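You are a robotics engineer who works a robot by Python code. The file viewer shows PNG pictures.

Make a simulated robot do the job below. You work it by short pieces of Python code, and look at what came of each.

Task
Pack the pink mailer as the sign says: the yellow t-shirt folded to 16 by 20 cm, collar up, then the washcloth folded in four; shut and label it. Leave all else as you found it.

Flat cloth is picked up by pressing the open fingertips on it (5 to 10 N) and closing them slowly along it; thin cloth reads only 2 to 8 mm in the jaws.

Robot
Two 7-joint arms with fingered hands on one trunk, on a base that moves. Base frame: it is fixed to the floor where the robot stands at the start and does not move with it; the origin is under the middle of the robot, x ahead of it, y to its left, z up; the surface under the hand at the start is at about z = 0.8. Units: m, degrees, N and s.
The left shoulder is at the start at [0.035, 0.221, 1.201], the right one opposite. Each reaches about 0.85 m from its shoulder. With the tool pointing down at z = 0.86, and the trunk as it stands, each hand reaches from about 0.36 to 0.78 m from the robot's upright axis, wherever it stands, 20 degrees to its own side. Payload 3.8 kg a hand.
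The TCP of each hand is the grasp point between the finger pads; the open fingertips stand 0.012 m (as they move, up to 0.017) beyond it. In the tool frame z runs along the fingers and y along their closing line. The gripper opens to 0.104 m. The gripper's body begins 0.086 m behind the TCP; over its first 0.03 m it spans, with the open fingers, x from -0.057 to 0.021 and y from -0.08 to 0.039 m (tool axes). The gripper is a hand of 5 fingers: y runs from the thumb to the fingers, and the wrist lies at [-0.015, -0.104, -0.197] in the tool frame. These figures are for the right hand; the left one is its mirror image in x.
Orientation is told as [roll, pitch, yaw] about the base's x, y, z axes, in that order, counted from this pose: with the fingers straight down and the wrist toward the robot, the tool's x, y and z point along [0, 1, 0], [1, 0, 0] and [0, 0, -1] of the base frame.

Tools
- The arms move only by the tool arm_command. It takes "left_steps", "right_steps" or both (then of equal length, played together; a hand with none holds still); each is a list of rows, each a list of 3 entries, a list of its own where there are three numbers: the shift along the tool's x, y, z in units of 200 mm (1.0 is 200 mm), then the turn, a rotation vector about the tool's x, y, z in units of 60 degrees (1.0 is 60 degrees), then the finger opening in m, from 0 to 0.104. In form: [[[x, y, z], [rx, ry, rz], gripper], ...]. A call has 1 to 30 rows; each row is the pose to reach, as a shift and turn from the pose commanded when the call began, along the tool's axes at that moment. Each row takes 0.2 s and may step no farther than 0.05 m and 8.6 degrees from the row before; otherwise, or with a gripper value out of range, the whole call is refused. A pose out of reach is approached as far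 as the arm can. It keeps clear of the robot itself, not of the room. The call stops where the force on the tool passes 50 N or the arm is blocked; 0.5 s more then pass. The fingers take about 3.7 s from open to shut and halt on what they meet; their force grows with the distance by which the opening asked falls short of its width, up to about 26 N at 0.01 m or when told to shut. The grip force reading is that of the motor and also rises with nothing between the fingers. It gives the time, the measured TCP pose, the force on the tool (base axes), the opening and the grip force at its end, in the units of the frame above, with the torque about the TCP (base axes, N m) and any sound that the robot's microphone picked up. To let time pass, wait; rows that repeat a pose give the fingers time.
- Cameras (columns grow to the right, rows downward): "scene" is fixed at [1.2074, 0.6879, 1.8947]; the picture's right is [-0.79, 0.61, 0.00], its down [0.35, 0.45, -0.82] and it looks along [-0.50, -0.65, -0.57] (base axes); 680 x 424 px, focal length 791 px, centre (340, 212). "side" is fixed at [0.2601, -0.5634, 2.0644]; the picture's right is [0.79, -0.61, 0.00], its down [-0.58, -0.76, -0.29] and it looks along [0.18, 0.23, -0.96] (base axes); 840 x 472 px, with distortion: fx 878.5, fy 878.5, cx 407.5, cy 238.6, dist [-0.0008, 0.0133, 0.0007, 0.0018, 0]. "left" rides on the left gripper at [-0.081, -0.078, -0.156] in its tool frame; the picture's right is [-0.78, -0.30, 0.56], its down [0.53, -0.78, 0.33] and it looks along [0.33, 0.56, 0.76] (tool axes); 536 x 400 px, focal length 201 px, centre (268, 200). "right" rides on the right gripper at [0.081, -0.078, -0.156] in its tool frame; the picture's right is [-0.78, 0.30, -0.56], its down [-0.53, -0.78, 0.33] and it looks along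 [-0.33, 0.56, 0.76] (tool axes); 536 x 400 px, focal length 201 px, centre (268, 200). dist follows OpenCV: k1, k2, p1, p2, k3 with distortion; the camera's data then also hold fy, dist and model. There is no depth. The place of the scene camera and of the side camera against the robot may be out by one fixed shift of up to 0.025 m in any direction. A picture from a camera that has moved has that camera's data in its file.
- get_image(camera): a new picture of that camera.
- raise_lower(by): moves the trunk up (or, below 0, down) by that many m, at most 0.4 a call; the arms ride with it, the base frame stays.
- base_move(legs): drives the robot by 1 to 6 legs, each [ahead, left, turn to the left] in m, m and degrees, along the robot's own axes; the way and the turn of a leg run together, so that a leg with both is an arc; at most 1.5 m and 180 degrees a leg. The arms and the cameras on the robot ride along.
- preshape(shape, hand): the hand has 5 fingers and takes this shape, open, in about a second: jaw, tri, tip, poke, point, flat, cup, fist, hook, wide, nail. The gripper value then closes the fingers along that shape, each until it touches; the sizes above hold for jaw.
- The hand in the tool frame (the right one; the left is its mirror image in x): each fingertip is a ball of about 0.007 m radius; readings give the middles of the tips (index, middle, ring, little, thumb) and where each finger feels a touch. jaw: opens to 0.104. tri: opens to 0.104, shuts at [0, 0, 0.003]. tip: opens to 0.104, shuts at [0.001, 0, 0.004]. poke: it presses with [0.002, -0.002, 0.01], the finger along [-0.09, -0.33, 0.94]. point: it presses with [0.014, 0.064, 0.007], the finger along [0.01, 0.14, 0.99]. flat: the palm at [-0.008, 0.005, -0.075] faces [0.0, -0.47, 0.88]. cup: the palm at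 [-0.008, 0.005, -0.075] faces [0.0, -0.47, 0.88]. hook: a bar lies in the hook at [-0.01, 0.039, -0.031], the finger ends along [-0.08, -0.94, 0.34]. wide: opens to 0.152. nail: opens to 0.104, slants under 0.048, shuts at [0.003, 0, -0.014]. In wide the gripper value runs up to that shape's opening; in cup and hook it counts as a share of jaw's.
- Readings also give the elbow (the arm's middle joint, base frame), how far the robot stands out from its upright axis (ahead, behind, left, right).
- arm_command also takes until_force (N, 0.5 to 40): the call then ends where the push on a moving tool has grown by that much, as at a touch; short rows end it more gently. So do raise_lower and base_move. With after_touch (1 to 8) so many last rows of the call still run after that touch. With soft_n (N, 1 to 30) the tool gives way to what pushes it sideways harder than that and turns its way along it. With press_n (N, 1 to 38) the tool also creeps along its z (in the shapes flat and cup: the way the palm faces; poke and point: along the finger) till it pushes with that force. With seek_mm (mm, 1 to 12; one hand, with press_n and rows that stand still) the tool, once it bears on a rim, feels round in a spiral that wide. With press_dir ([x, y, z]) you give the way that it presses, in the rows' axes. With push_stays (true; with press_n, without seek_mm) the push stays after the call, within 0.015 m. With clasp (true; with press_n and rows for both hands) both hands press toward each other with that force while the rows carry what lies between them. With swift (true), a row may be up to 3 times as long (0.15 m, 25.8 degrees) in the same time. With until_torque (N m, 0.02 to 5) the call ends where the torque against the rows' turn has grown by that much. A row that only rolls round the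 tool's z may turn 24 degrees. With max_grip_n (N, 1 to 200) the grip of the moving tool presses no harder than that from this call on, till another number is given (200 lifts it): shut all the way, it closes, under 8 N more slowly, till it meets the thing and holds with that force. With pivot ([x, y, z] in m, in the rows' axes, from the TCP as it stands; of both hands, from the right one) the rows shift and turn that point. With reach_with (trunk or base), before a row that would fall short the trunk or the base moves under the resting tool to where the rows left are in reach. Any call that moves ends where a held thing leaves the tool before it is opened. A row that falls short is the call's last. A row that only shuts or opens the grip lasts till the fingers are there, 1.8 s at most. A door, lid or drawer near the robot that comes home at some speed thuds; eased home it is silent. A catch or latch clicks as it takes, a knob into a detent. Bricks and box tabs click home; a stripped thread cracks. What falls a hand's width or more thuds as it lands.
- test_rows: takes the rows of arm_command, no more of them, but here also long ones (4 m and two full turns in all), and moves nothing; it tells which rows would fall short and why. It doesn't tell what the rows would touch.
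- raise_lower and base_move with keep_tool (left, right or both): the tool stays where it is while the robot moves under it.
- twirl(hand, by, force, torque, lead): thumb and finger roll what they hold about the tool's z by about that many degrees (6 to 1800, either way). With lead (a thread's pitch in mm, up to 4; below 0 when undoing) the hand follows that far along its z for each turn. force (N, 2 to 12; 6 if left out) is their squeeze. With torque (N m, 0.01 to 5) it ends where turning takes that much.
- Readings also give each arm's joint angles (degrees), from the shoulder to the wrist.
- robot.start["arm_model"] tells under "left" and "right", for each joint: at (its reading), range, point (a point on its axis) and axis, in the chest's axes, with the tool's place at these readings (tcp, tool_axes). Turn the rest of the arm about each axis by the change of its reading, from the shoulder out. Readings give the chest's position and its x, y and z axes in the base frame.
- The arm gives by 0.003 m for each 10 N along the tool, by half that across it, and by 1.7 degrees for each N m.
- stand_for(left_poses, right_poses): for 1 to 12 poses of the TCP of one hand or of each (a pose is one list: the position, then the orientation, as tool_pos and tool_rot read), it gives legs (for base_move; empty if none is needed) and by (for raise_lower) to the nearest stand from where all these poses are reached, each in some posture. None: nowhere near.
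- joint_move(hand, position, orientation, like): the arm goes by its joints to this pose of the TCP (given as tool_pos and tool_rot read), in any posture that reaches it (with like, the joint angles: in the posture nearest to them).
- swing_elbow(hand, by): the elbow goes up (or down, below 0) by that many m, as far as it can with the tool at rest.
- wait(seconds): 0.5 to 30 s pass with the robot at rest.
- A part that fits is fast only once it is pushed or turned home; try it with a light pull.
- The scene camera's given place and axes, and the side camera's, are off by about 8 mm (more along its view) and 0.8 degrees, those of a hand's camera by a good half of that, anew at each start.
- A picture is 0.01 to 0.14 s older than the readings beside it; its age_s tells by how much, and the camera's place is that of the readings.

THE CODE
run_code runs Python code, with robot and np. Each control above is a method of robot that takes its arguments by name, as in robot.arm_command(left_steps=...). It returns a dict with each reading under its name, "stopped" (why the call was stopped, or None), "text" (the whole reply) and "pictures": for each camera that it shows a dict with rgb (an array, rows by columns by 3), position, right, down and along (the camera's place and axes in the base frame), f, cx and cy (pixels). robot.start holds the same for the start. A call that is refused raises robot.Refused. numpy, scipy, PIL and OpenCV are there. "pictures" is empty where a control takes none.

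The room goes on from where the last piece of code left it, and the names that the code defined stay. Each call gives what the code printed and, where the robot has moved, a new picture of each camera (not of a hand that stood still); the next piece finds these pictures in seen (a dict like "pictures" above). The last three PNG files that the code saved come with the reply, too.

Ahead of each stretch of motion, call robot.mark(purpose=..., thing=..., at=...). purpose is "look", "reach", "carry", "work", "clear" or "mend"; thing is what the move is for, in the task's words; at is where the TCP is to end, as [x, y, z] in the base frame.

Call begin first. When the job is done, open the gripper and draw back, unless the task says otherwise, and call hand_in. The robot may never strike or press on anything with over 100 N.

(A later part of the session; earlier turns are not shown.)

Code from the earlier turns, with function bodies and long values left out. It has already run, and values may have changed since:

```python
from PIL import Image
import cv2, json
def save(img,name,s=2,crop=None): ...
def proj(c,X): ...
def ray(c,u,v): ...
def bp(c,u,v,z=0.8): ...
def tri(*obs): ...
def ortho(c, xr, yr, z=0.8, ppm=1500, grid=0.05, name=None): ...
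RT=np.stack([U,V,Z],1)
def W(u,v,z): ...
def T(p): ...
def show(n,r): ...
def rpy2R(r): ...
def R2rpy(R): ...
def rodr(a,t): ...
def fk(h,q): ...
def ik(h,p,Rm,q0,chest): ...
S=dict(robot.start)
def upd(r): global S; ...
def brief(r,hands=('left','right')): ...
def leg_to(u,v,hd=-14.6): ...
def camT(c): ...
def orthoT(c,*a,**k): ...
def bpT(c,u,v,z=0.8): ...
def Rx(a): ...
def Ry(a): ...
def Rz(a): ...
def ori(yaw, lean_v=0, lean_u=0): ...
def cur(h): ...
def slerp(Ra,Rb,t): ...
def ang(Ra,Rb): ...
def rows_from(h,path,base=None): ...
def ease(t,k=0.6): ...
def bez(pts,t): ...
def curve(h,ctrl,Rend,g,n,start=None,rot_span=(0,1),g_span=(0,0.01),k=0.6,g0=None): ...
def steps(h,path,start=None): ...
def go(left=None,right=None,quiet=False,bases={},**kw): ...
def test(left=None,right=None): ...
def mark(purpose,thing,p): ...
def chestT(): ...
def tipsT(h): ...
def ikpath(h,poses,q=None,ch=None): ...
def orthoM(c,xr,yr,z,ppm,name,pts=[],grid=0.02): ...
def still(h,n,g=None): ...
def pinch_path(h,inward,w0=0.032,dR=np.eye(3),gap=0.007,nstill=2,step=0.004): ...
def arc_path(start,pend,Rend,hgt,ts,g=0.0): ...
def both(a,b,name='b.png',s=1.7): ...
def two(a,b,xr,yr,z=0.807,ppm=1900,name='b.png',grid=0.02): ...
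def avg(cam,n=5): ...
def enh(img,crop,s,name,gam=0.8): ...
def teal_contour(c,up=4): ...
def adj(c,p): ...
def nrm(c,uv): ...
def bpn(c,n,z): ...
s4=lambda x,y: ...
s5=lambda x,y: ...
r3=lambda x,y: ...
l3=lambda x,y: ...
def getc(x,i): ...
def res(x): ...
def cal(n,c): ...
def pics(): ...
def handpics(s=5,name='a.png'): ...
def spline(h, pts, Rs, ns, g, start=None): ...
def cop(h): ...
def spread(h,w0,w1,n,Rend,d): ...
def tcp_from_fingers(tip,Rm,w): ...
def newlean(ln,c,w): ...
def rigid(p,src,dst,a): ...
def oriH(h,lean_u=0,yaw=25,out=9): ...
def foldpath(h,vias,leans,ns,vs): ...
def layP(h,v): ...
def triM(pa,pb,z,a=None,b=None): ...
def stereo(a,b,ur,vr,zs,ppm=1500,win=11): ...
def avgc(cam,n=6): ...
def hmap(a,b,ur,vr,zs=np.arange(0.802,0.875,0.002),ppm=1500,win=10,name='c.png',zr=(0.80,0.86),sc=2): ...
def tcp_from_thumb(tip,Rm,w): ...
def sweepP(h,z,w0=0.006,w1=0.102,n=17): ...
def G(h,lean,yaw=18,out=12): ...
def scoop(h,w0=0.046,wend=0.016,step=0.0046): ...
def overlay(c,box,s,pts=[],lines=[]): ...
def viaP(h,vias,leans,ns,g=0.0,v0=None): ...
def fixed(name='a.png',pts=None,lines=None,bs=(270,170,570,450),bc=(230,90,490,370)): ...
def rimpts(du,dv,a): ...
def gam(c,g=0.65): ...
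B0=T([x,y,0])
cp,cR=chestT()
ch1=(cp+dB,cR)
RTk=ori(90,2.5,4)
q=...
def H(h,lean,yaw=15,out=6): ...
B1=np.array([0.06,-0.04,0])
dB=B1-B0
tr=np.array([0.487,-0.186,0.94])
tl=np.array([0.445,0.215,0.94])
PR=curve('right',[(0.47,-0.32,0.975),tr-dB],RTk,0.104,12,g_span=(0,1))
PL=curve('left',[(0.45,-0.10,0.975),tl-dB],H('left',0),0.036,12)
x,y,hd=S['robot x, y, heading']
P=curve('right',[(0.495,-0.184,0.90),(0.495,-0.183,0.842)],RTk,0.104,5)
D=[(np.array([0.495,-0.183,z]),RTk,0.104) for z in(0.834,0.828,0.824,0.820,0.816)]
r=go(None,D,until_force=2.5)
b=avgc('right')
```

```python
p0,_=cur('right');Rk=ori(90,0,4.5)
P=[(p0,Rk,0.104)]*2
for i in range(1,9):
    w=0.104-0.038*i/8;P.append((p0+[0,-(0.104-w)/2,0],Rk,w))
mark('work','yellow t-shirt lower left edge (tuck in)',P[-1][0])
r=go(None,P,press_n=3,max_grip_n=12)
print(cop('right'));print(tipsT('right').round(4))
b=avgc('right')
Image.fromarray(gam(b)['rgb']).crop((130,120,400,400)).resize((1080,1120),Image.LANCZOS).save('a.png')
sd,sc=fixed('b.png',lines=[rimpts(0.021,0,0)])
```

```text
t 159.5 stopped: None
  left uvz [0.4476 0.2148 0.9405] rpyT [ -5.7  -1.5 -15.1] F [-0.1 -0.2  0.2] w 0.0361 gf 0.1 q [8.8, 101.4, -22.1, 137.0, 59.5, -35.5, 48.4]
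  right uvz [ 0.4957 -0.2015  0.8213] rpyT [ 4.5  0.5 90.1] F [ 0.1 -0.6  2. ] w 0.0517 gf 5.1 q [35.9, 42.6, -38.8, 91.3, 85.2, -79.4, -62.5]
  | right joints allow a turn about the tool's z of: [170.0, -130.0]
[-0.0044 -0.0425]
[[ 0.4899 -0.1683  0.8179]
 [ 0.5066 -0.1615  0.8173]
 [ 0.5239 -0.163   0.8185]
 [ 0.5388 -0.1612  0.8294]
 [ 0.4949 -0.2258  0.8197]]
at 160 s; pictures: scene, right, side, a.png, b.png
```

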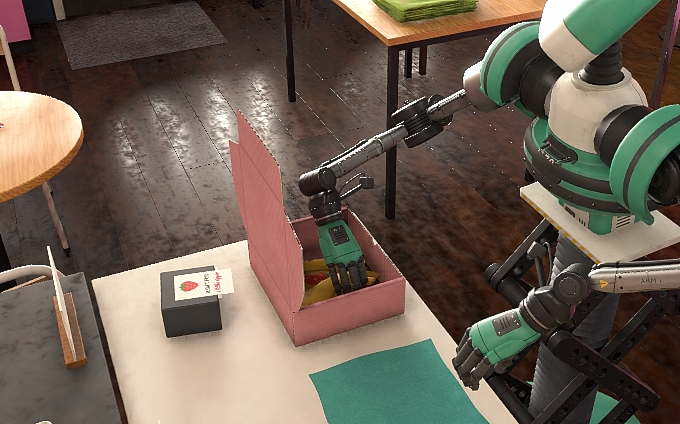

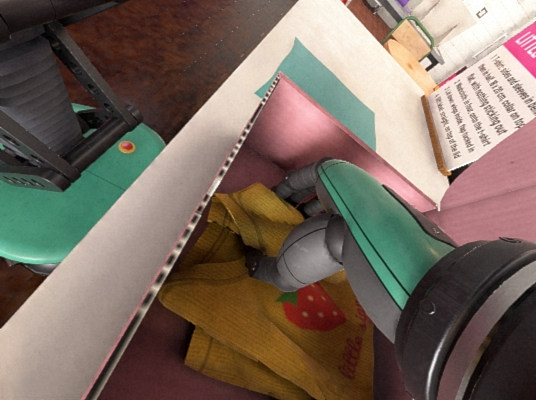

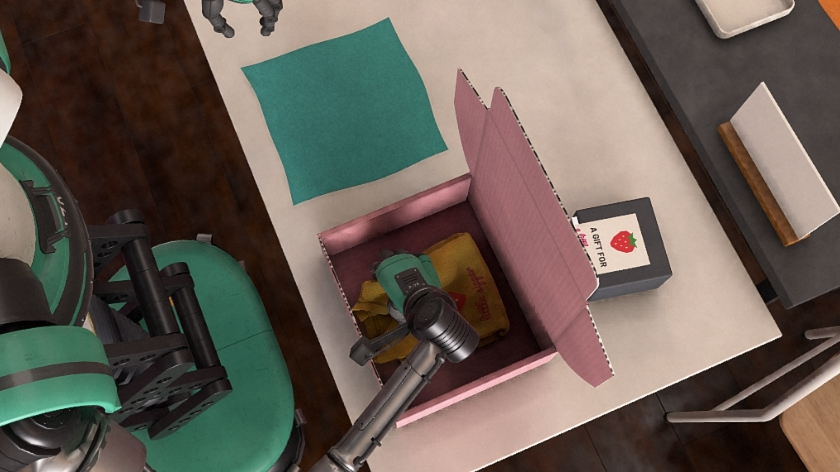

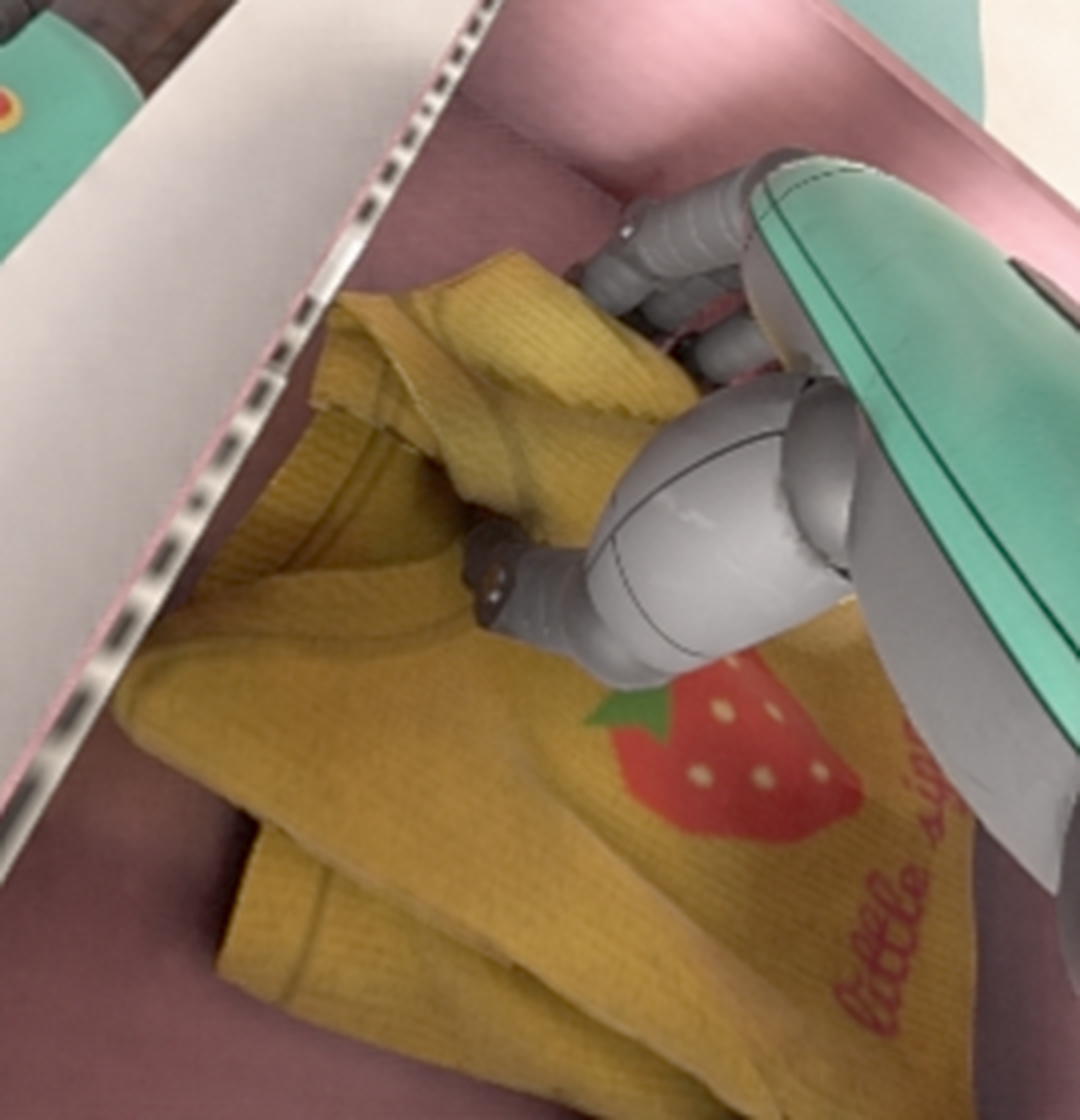

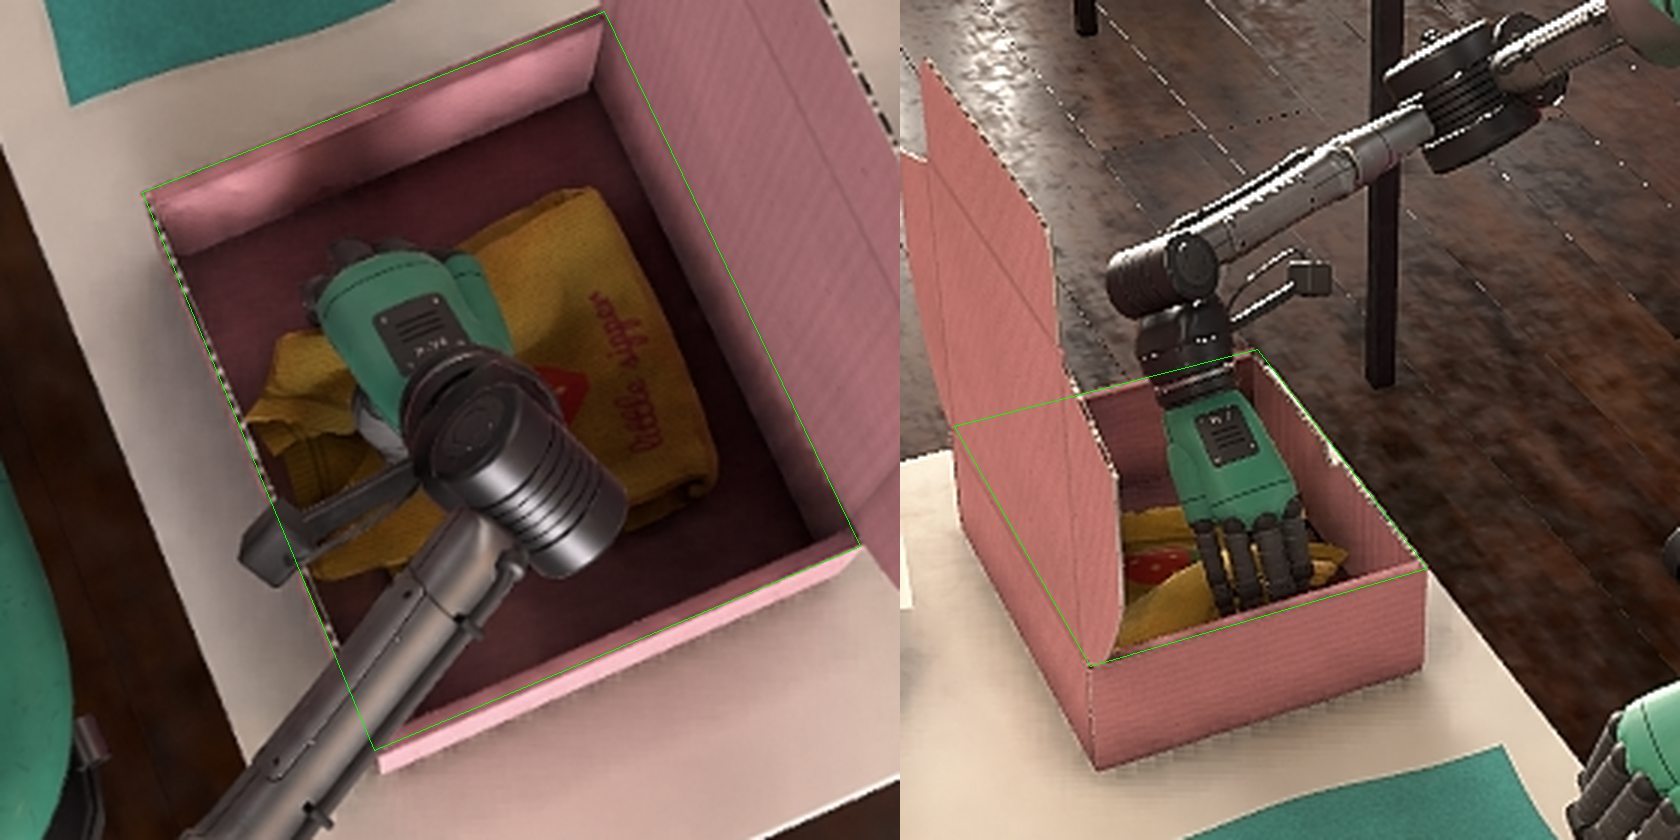

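```python
p0,Rk=cur('right')
mark('clear','yellow t-shirt',(0.495,-0.20,0.93))
P=spline('right',[p0+[0,-0.001,0.012],p0+[0,0.0,0.045],(0.495,-0.195,0.935)],[Rk]*3,[2,2,3],[0.075,0.085,0.10])
r=go(None,P)
b=avgc('right');sd,sc=fixed(lines=[rimpts(0.021,0,0)])
Image.fromarray(orthoM(gam(b),(0.40,0.68),(-0.37,-0.08),0.812,3200,None,[],0.02)).save('b.png')
```

```text
t 161.9 stopped: None
  left uvz [0.4477 0.2148 0.9403] rpyT [ -5.8  -1.5 -15.1] F [-0.1 -0.2  0.3] w 0.0361 gf 0.1 q [8.8, 101.4, -22.1, 137.0, 59.4, -35.5, 48.4]
  right uvz [ 0.4941 -0.1959  0.935 ] rpyT [ 4.4  0.4 90. ] F [-0.1  0.1 -0.2] w 0.0961 gf 0.1 q [43.6, 45.0, -34.3, 100.7, 90.2, -88.9, -50.6]
  | right joints allow a turn about the tool's z of: [120.0, -130.0]
at 162 s; pictures: scene, right, side, a.png, b.png
```

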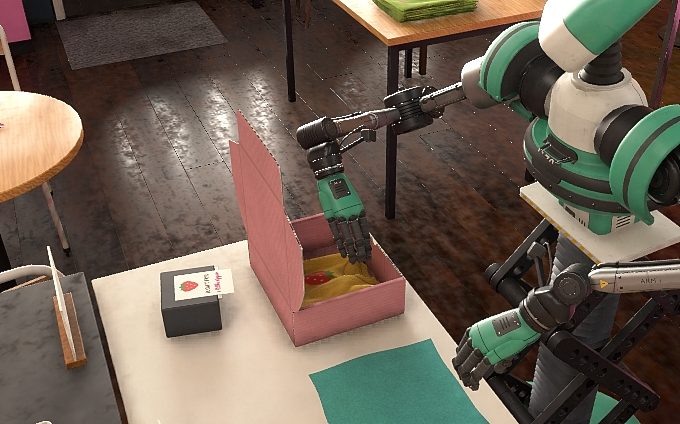

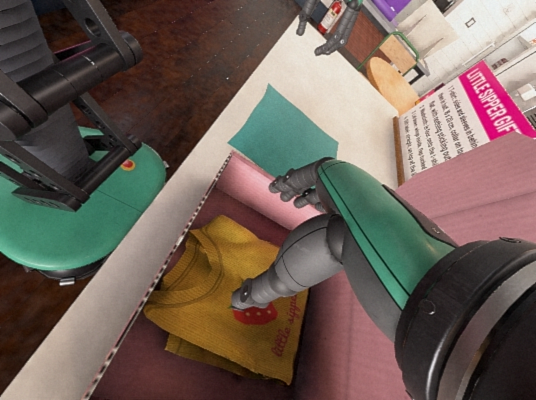

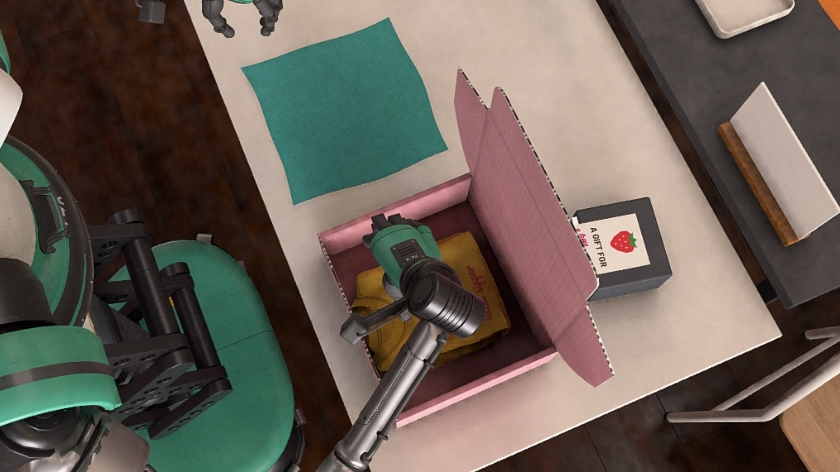

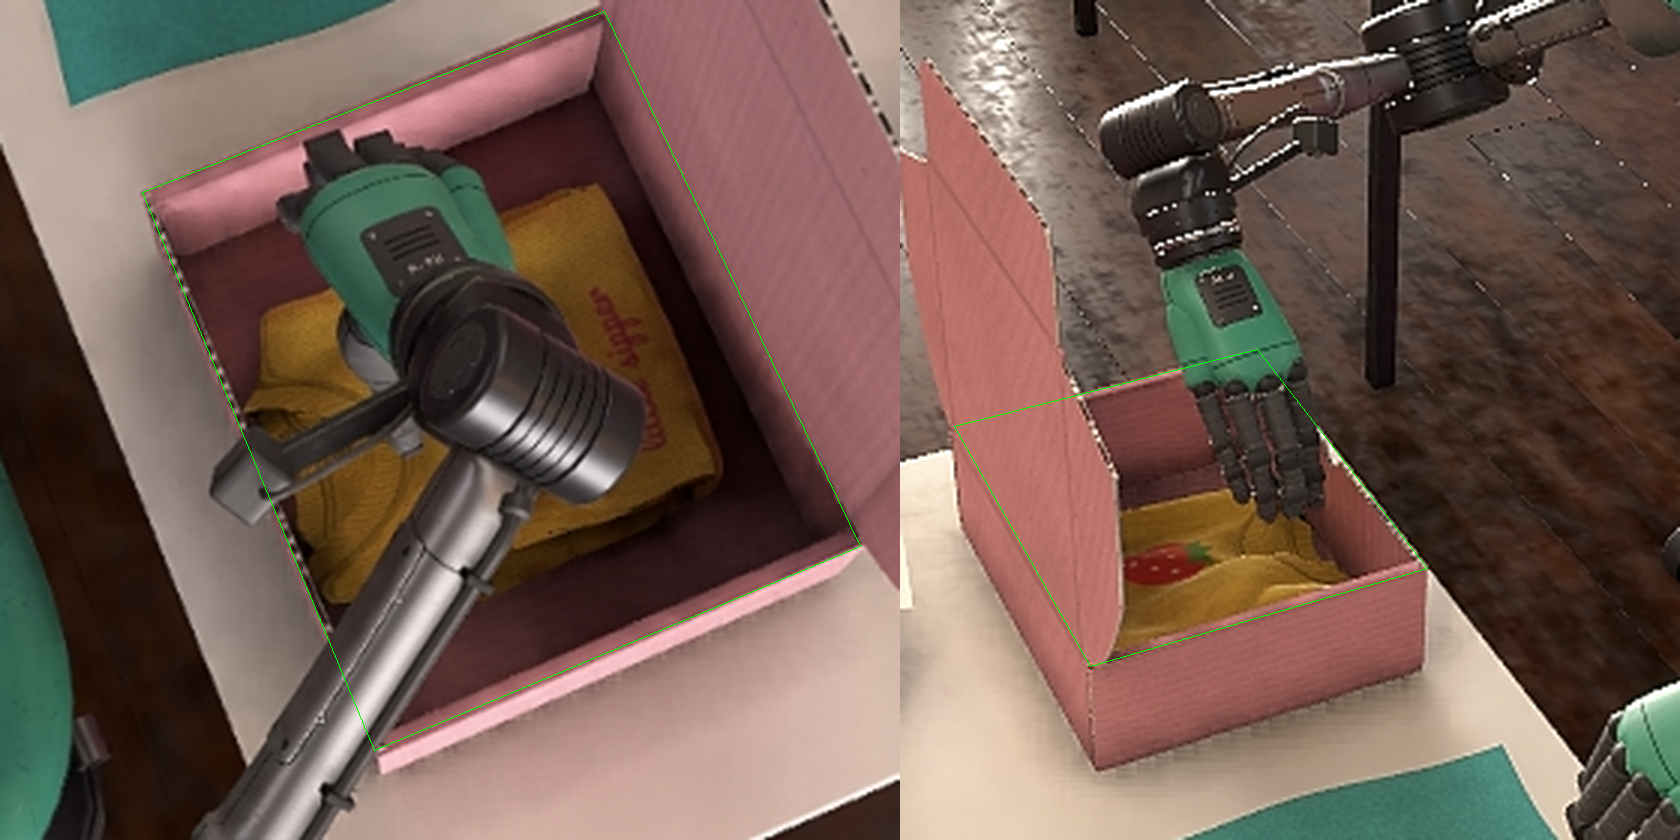

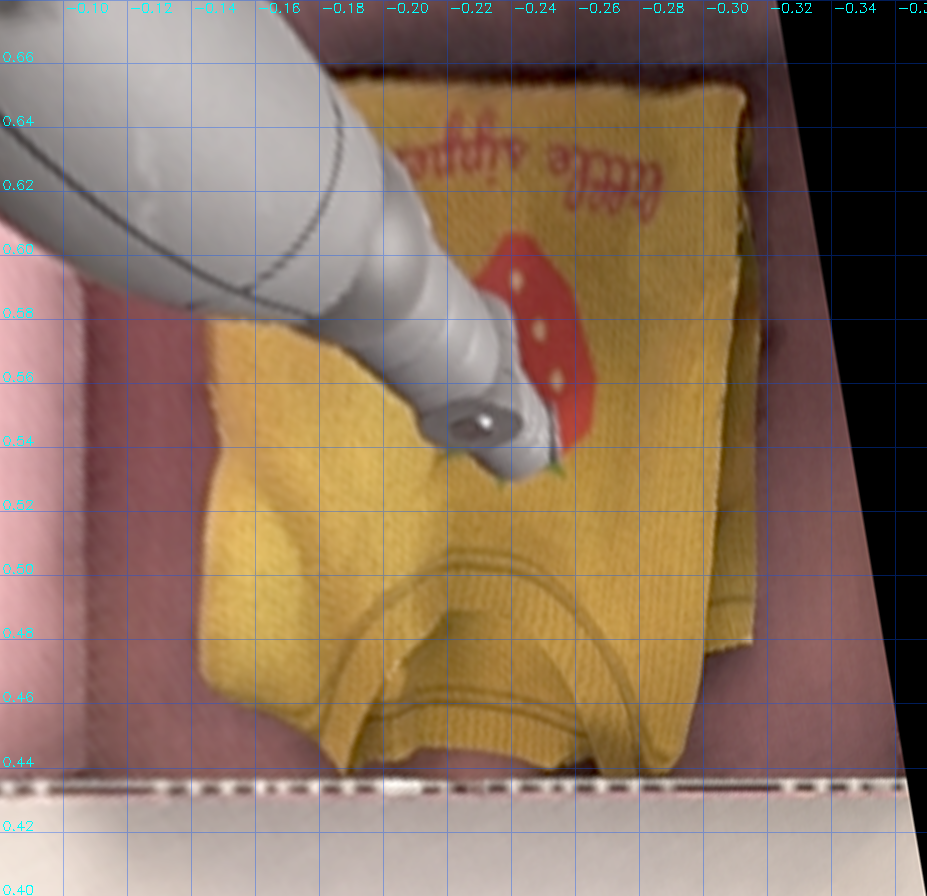

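```python
sd=avgc('side',10);sc=avgc('scene',10);a=avgc('left');b=avgc('right')
def zoomg(c,box,s,g=0.6,step=10):
    im=np.array(Image.fromarray(gam(c,g)['rgb']).crop(box).resize(((box[2]-box[0])*s,(box[3]-box[1])*s),Image.LANCZOS))
    for x in range(box[0]-box[0]%step+step,box[2],step):
        cv2.line(im,((x-box[0])*s,0),((x-box[0])*s,8),(0,255,255),1);cv2.putText(im,str(x),((x-box[0])*s-12,20),0,0.4,(0,255,255),1)
    for y in range(box[1]-box[1]%step+step,box[3],step):
        cv2.line(im,(0,(y-box[1])*s),(8,(y-box[1])*s),(0,255,255),1);cv2.putText(im,str(y),(10,(y-box[1])*s+4),0,0.4,(0,255,255),1)
    return im
Image.fromarray(zoomg(sc,(295,235,395,315),14)).save('a.png')
Image.fromarray(zoomg(b,(130,200,320,400),7)).save('b.png')
Image.fromarray(zoomg(sd,(335,215,525,390),7)).save('c.png')
```

```text
at 162 s; pictures: a.png, b.png, c.png
```

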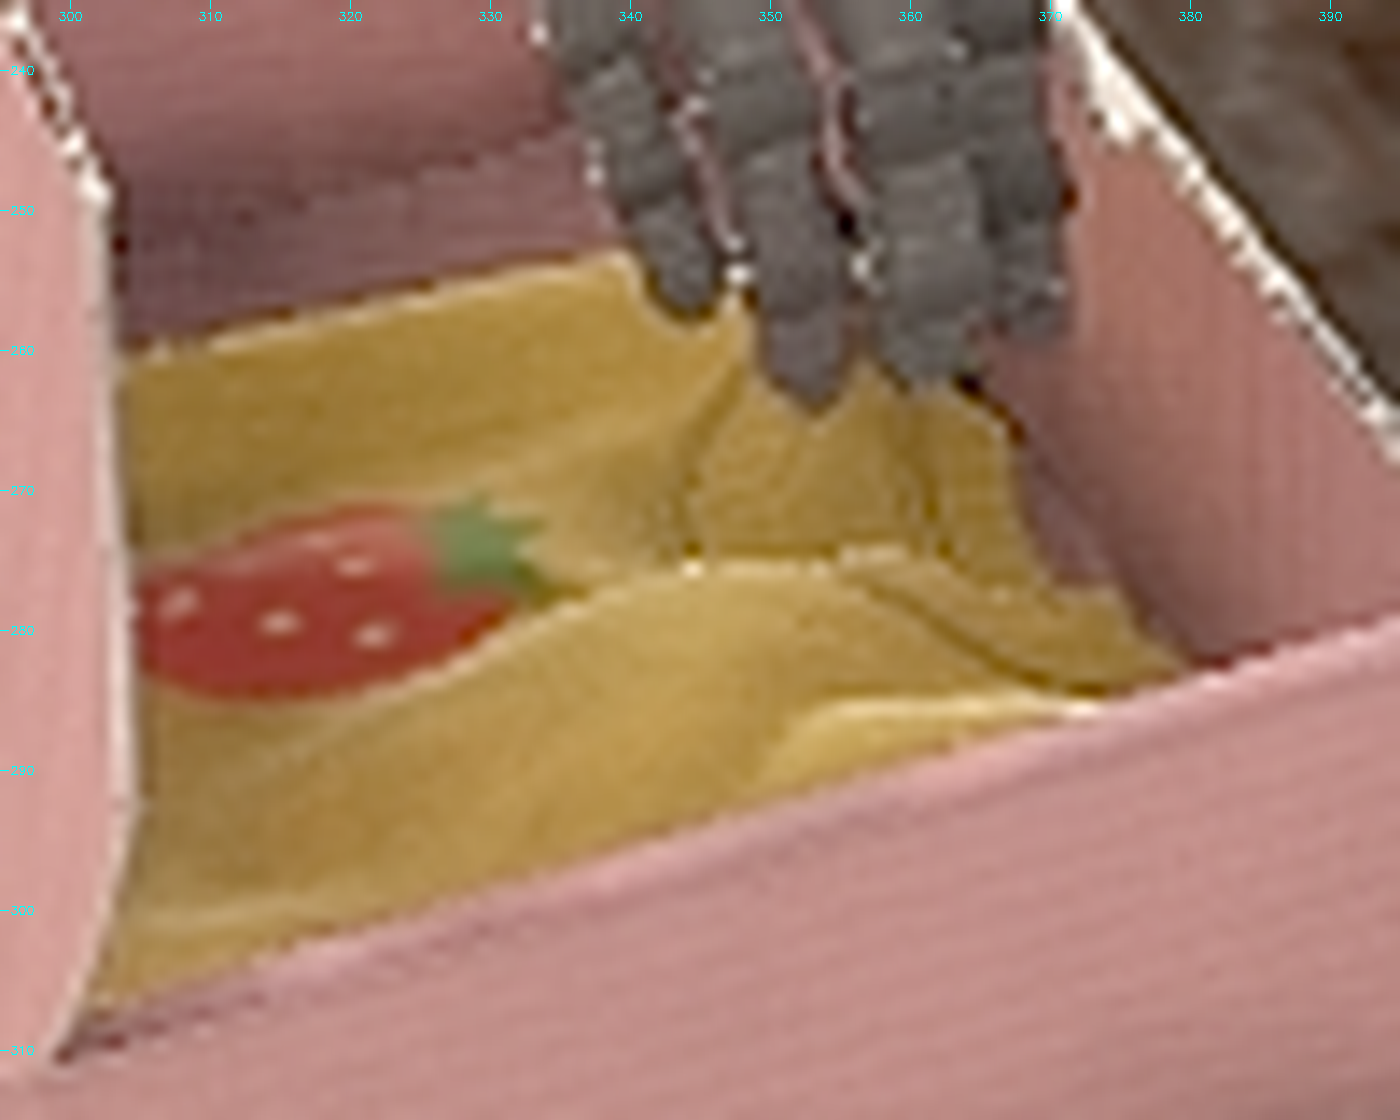

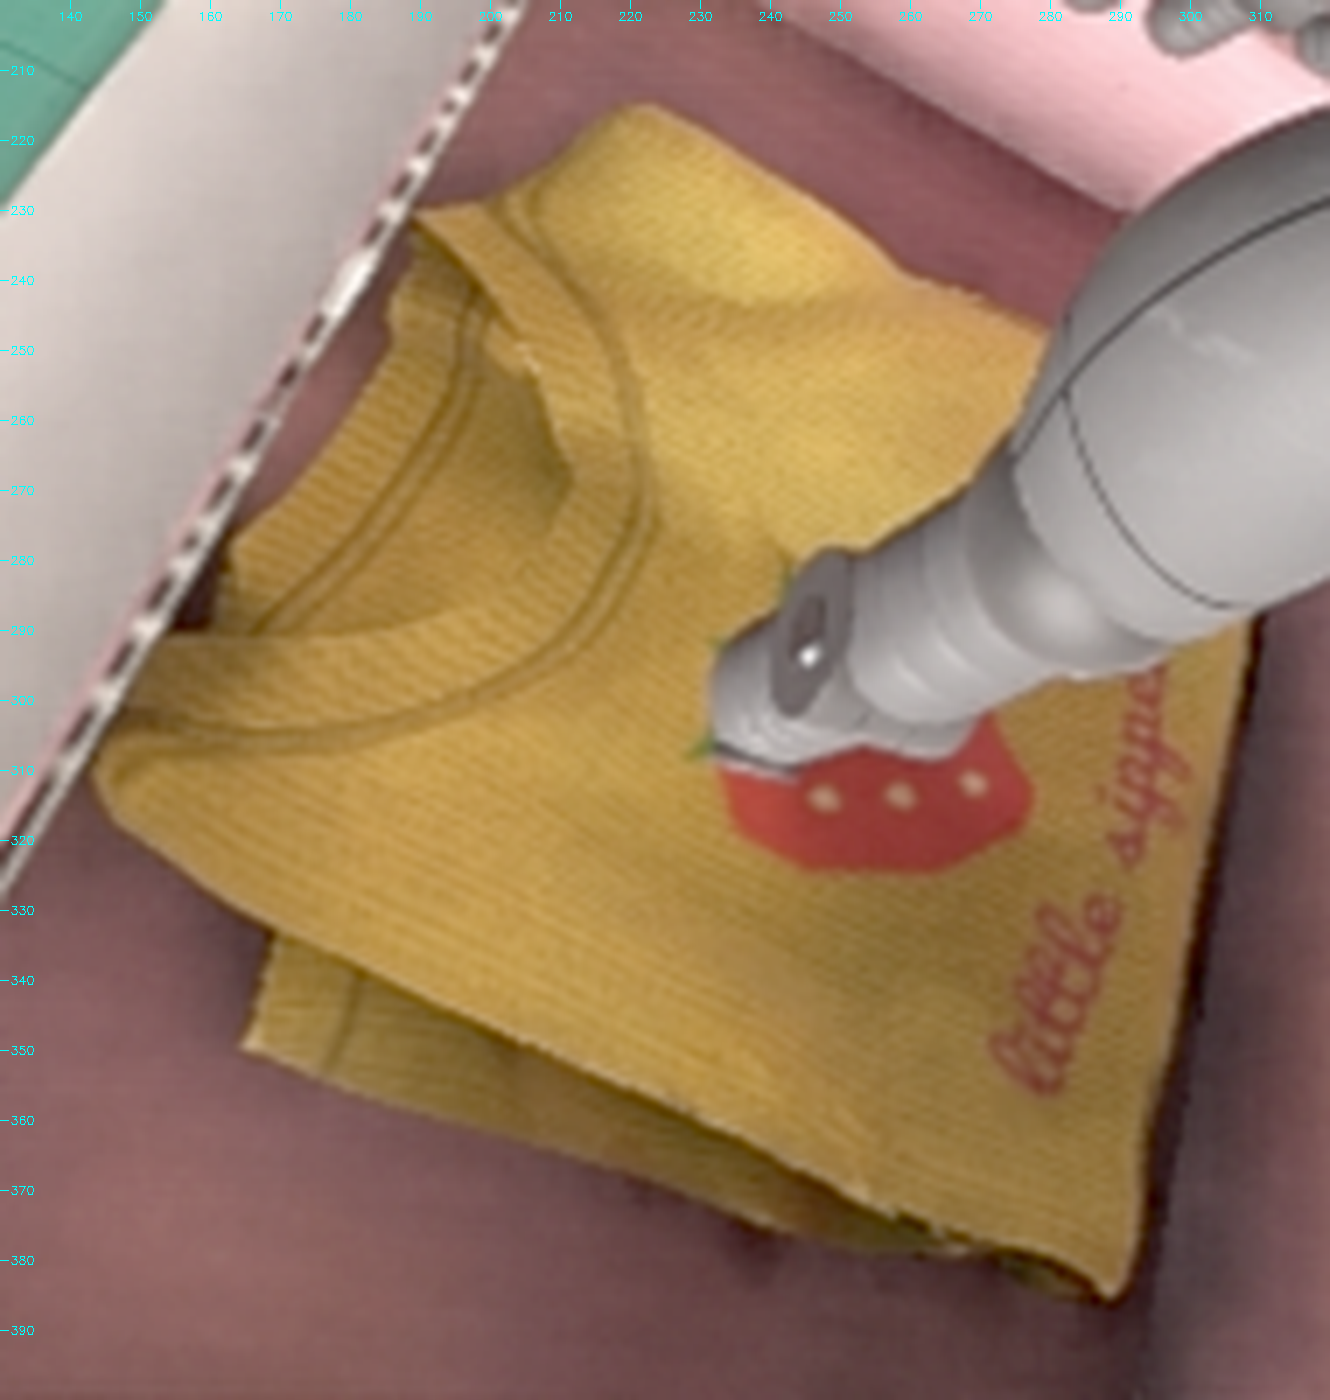

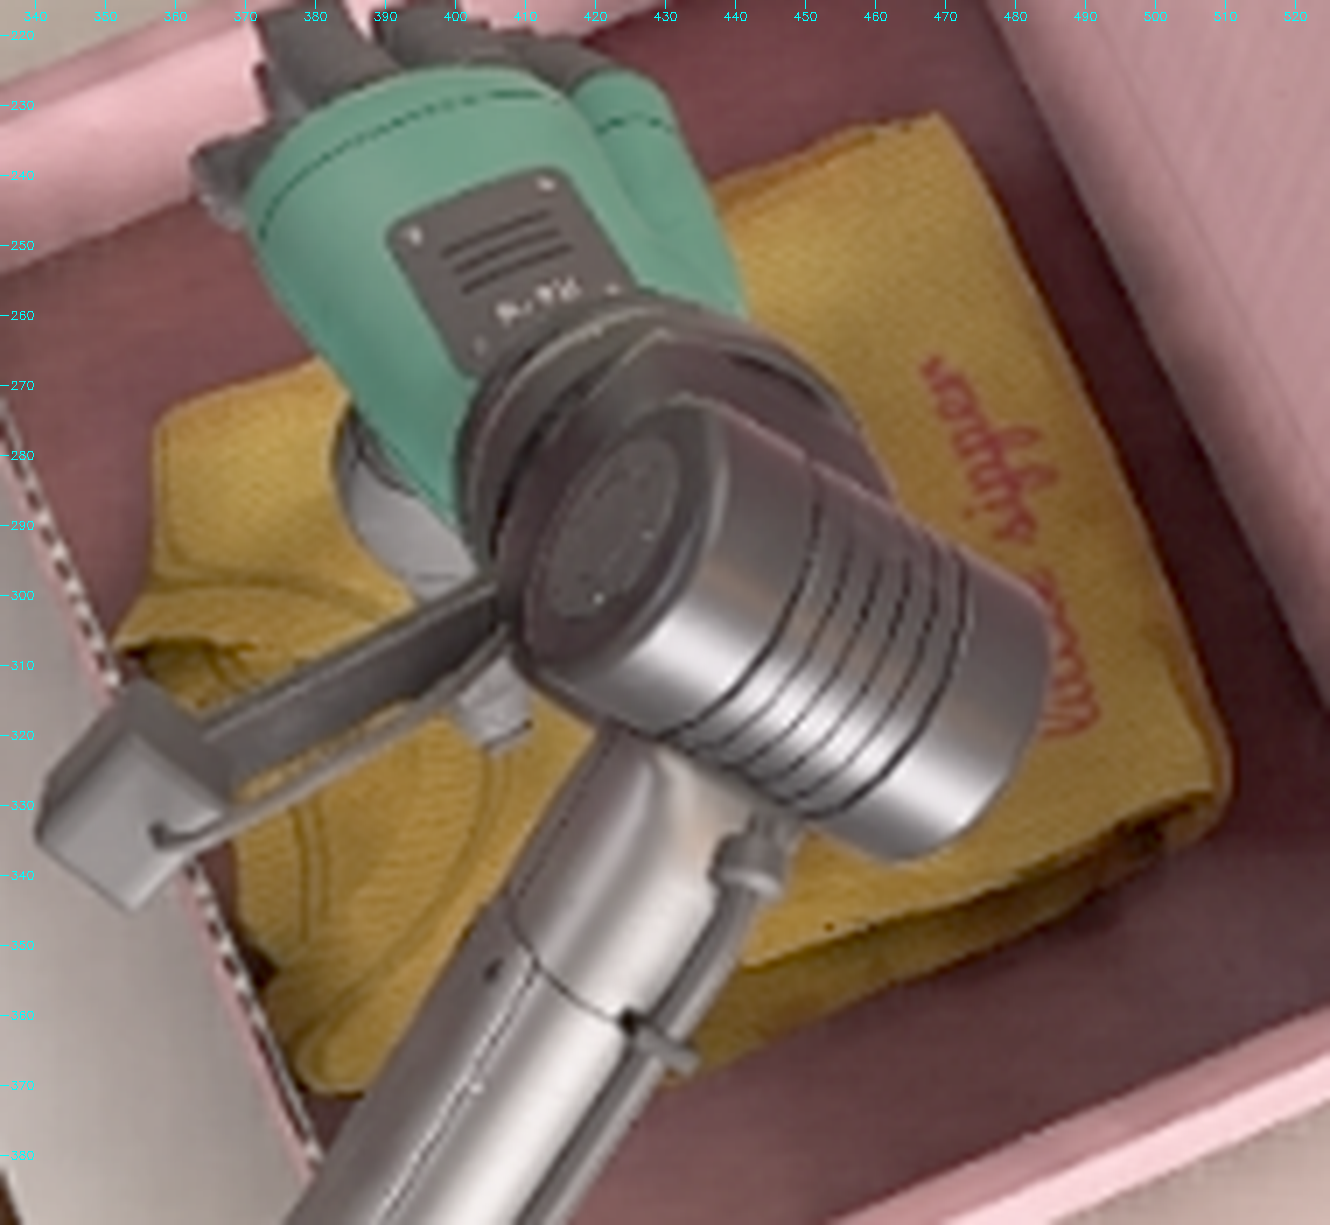

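```python
def tr(nm,*obs):
    X,e=tri(*obs);print(nm,T(X).round(4),e);return T(X)
tr('seed1',(sc,320.3,275.3),(b,247.8,313.9))
tr('seed3',(sc,307.8,278.0),(b,269,311.8))
tr('leaf R',(sc,329.3,270.2),(b,228.5,307.5))
tr('ridge/collar stitch',(sc,355,276),(b,219.5,252))
tr('ridge/collar inner',(sc,362,275),(b,206,252))
tr('collar pt L',(b,189,230),(sd,351,307),(sc,375,277.5))
tr('shoulder L',(b,222,215),(sd,358,274))
tr('shoulder R',(b,145,315),(sd,378,370))
tr('nose R',(b,289,385),(sd,510,327))
tr('l of little',(b,278,356),(sd,485,319.5))
```

```text
seed1 [ 0.551  -0.2522  0.8242] [0.0046, 0.0046]
seed3 [ 0.5792 -0.2429  0.8322] [0.0013, 0.0013]
leaf R [ 0.5255 -0.2557  0.825 ] [0.0012, 0.0012]
ridge/collar stitch [ 0.486  -0.2028  0.8346] [0.002, 0.002]
ridge/collar inner [ 0.4696 -0.2078  0.8281] [0.0003, 0.0003]
collar pt L [ 0.4396 -0.1911  0.8241] [0.0028, 0.0047, 0.0073]
shoulder L [ 0.465  -0.1484  0.8241] [0.0018, 0.0018]
shoulder R [ 0.4382 -0.2902  0.8472] [0.0027, 0.0027]
nose R [ 0.6287 -0.3079  0.8405] [0.0011, 0.0011]
l of little [ 0.6002 -0.2849  0.8462] [0.0006, 0.0006]
at 162 s; pictures: none, as the robot has not moved
```

```python
A=orthoT(sd,(0.38,0.70),(-0.05,0.28),z=0.802,ppm=2600,grid=0.02);B=orthoT(a,(0.38,0.70),(-0.05,0.28),z=0.802,ppm=2600,grid=0.02)
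Image.fromarray(np.hstack([A,B])).save('a.png')
def orthoUV(c,u,vr,zr,ppm=2500,grid=0.02):
    H_=int((zr[1]-zr[0])*ppm);W_=int((vr[1]-vr[0])*ppm)
    zs=zr[1]-(np.arange(H_)+.5)/ppm;vs=vr[1]-(np.arange(W_)+.5)/ppm
    Zg,Vg=np.meshgrid(zs,vs,indexing='ij');X=np.stack([np.full_like(Zg,u),Vg,Zg],-1)@RT.T
    uv=proj(c,X).astype(np.float32)-0.5
    im=cv2.remap(np.ascontiguousarray(c['rgb']),uv[...,0],uv[...,1],cv2.INTER_CUBIC);ov=im.copy()
    for z in np.arange(np.ceil(zr[0]/grid)*grid,zr[1],grid): r_=int((zr[1]-z)*ppm);cv2.line(ov,(0,r_),(W_,r_),(0,80,255),1)
    for v in np.arange(np.ceil(vr[0]/grid)*grid,vr[1],grid): q=int((vr[1]-v)*ppm);cv2.line(ov,(q,0),(q,H_),(0,80,255),1)
    im=cv2.addWeighted(im,.65,ov,.35,0)
    for z in np.arange(np.ceil(zr[0]/grid)*grid,zr[1],grid): cv2.putText(im,'%.2f'%z,(2,int((zr[1]-z)*ppm)-2),0,0.45,(0,255,255),1)
    for v in np.arange(np.ceil(vr[0]/grid)*grid,vr[1],grid): cv2.putText(im,'%.2f'%v,(int((vr[1]-v)*ppm)+2,12),0,0.4,(0,255,255),1)
    return im
print(W(1,0,0),RT@np.array([1,0,0]))
Image.fromarray(np.vstack([orthoUV(sd,0.662,(-0.50,0.04),(0.86,1.24),2400),orthoUV(sc,0.664,(-0.50,0.04),(0.86,1.24),2400)])).save('b.png')
```

```text
[ 0.9677 -0.2521  0.    ] [ 0.9677 -0.2521  0.    ]
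at 162 s; pictures: a.png, b.png
```

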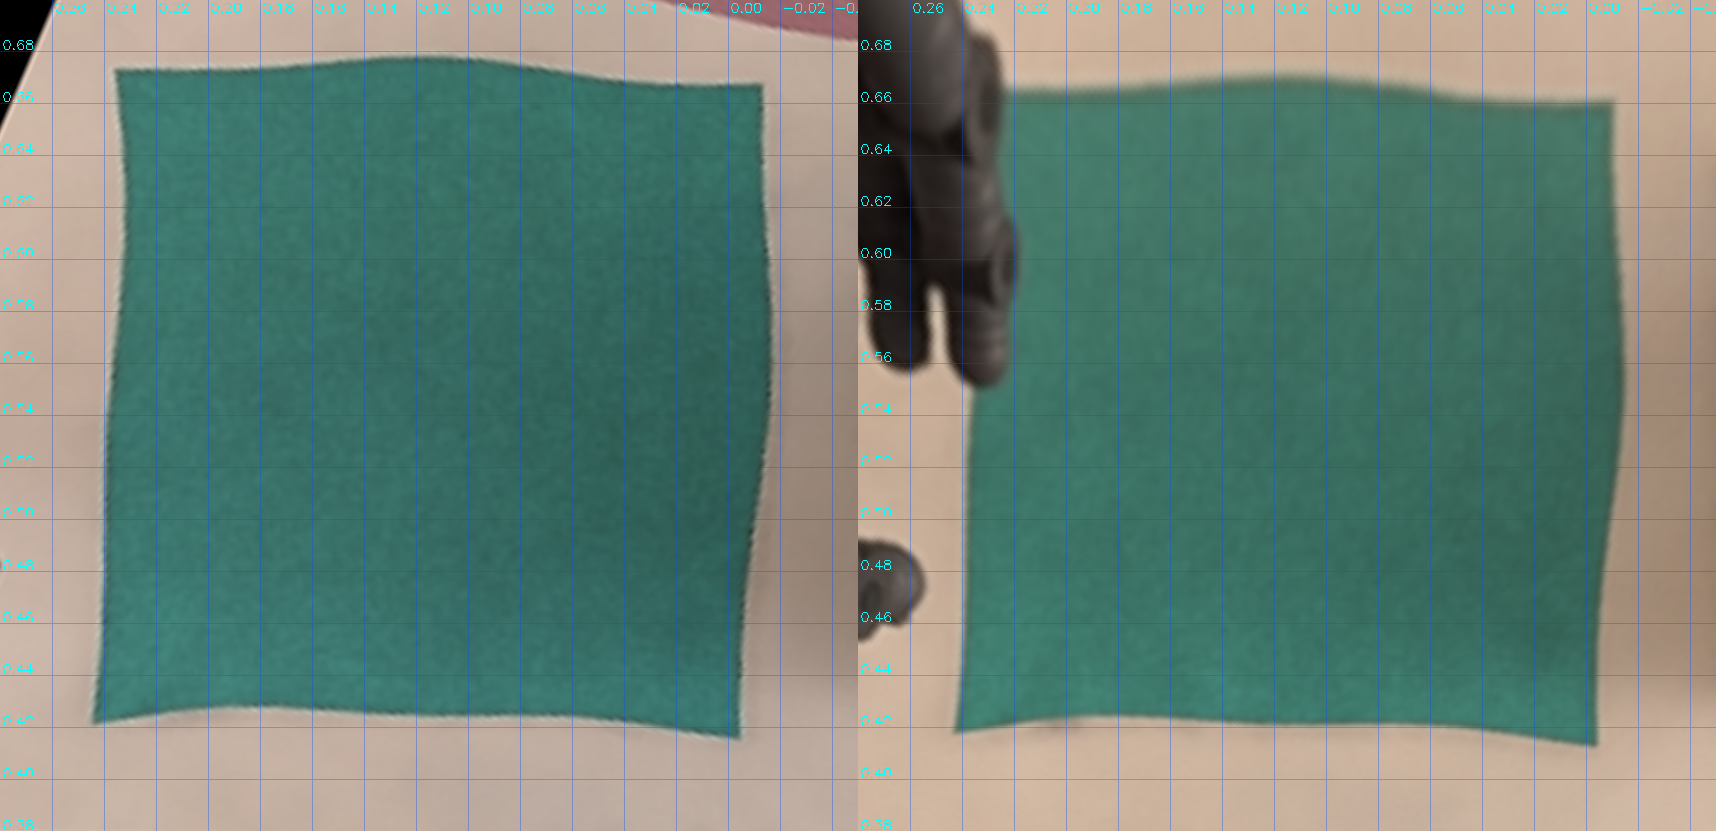

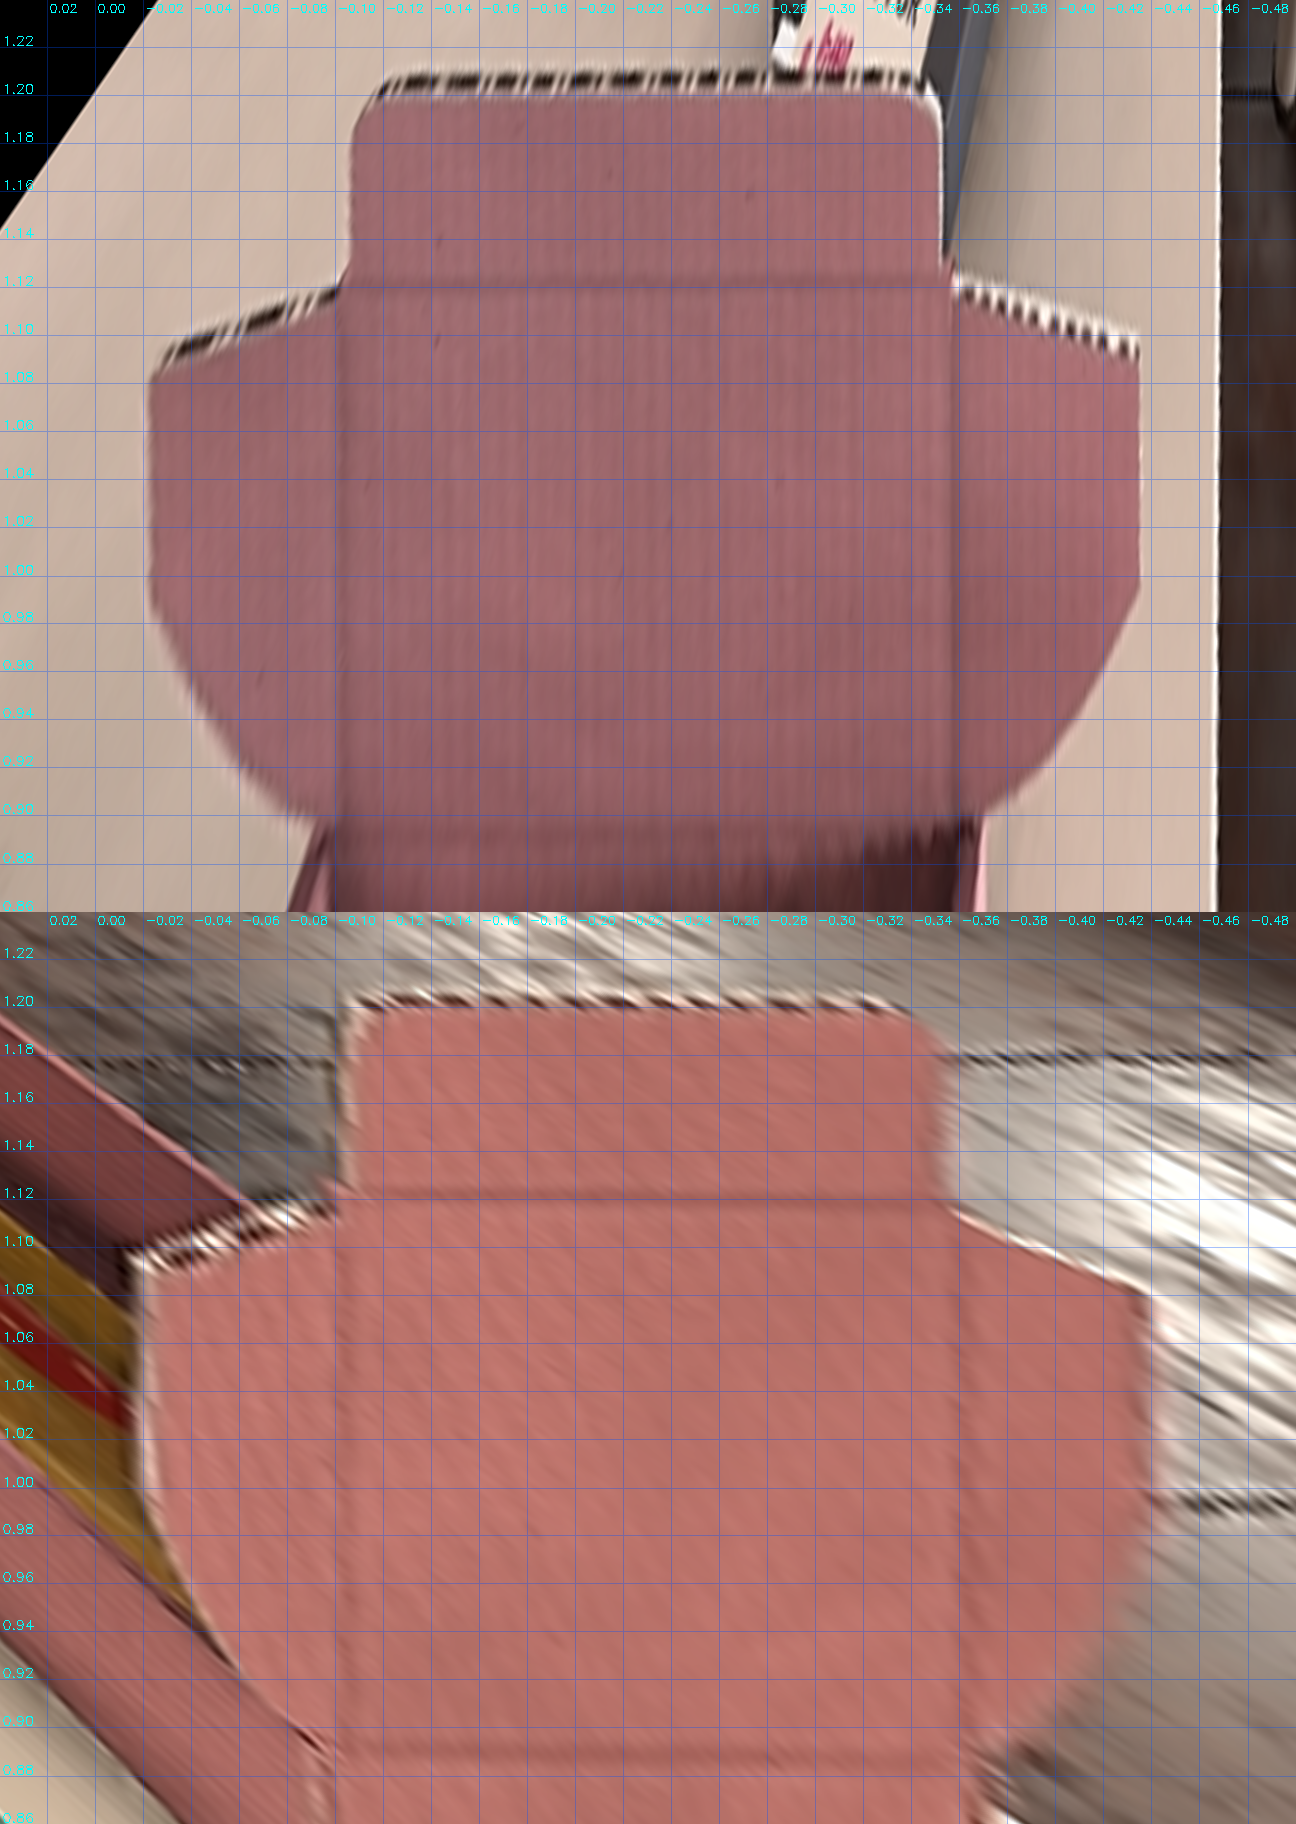

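```python
PK={'left':np.array([0.454,0.215,0.812]),'right':np.array([0.448,0.024,0.812])}
mark('reach','washcloth near corners',PK['left'])
up=np.array([0,0,0.02])
PR=curve('right',[(0.47,-0.06,0.96),PK['right']+[0,0.005,0.13],PK['right']+up],H('right',-2),0.03,13,rot_span=(0,0.85))
PL=curve('left',[PK['left']+[0,0,0.08],PK['left']+up],H('left',-2),0.03,13)
print(steps('right',PR),steps('left',PL))
print([p.round(3) for p,_,_ in PR])
r=go(PL,PR)
a,b=handpics();two(a,b,(0.38,0.56),(-0.05,0.28),z=0.802,ppm=2700)
sd,sc=fixed('c.png',lines=[rimpts(0.021,0,0)])
```

```text
(np.float64(0.0301), np.float64(9.1)) (np.float64(0.0112), np.float64(0.2))
[array([ 0.491, -0.18 ,  0.938]), array([ 0.487, -0.158,  0.941]), array([ 0.482, -0.132,  0.944]), array([ 0.477, -0.103,  0.945]), array([ 0.471, -0.073,  0.943]), array([ 0.465, -0.046,  0.938]), array([ 0.459, -0.022,  0.929]), array([ 0.455, -0.003,  0.915]), array([0.452, 0.011, 0.899]), array([0.45 , 0.019, 0.88 ]), array([0.449, 0.023, 0.861]), array([0.448, 0.024, 0.845]), array([0.448, 0.024, 0.832])]
Traceback (most recent call last):
  File "code81", line 8, in <module>
    r=go(PL,PR)
  File "code7", line 40, in go
    r=upd(robot.arm_command(**a,**kw))
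          ~~~~~~~~~~~~~~~~~^^^^^^^^^^
Refused: row 6 steps farther than a row can; nothing moved
at 162 s; pictures: scene, side
```

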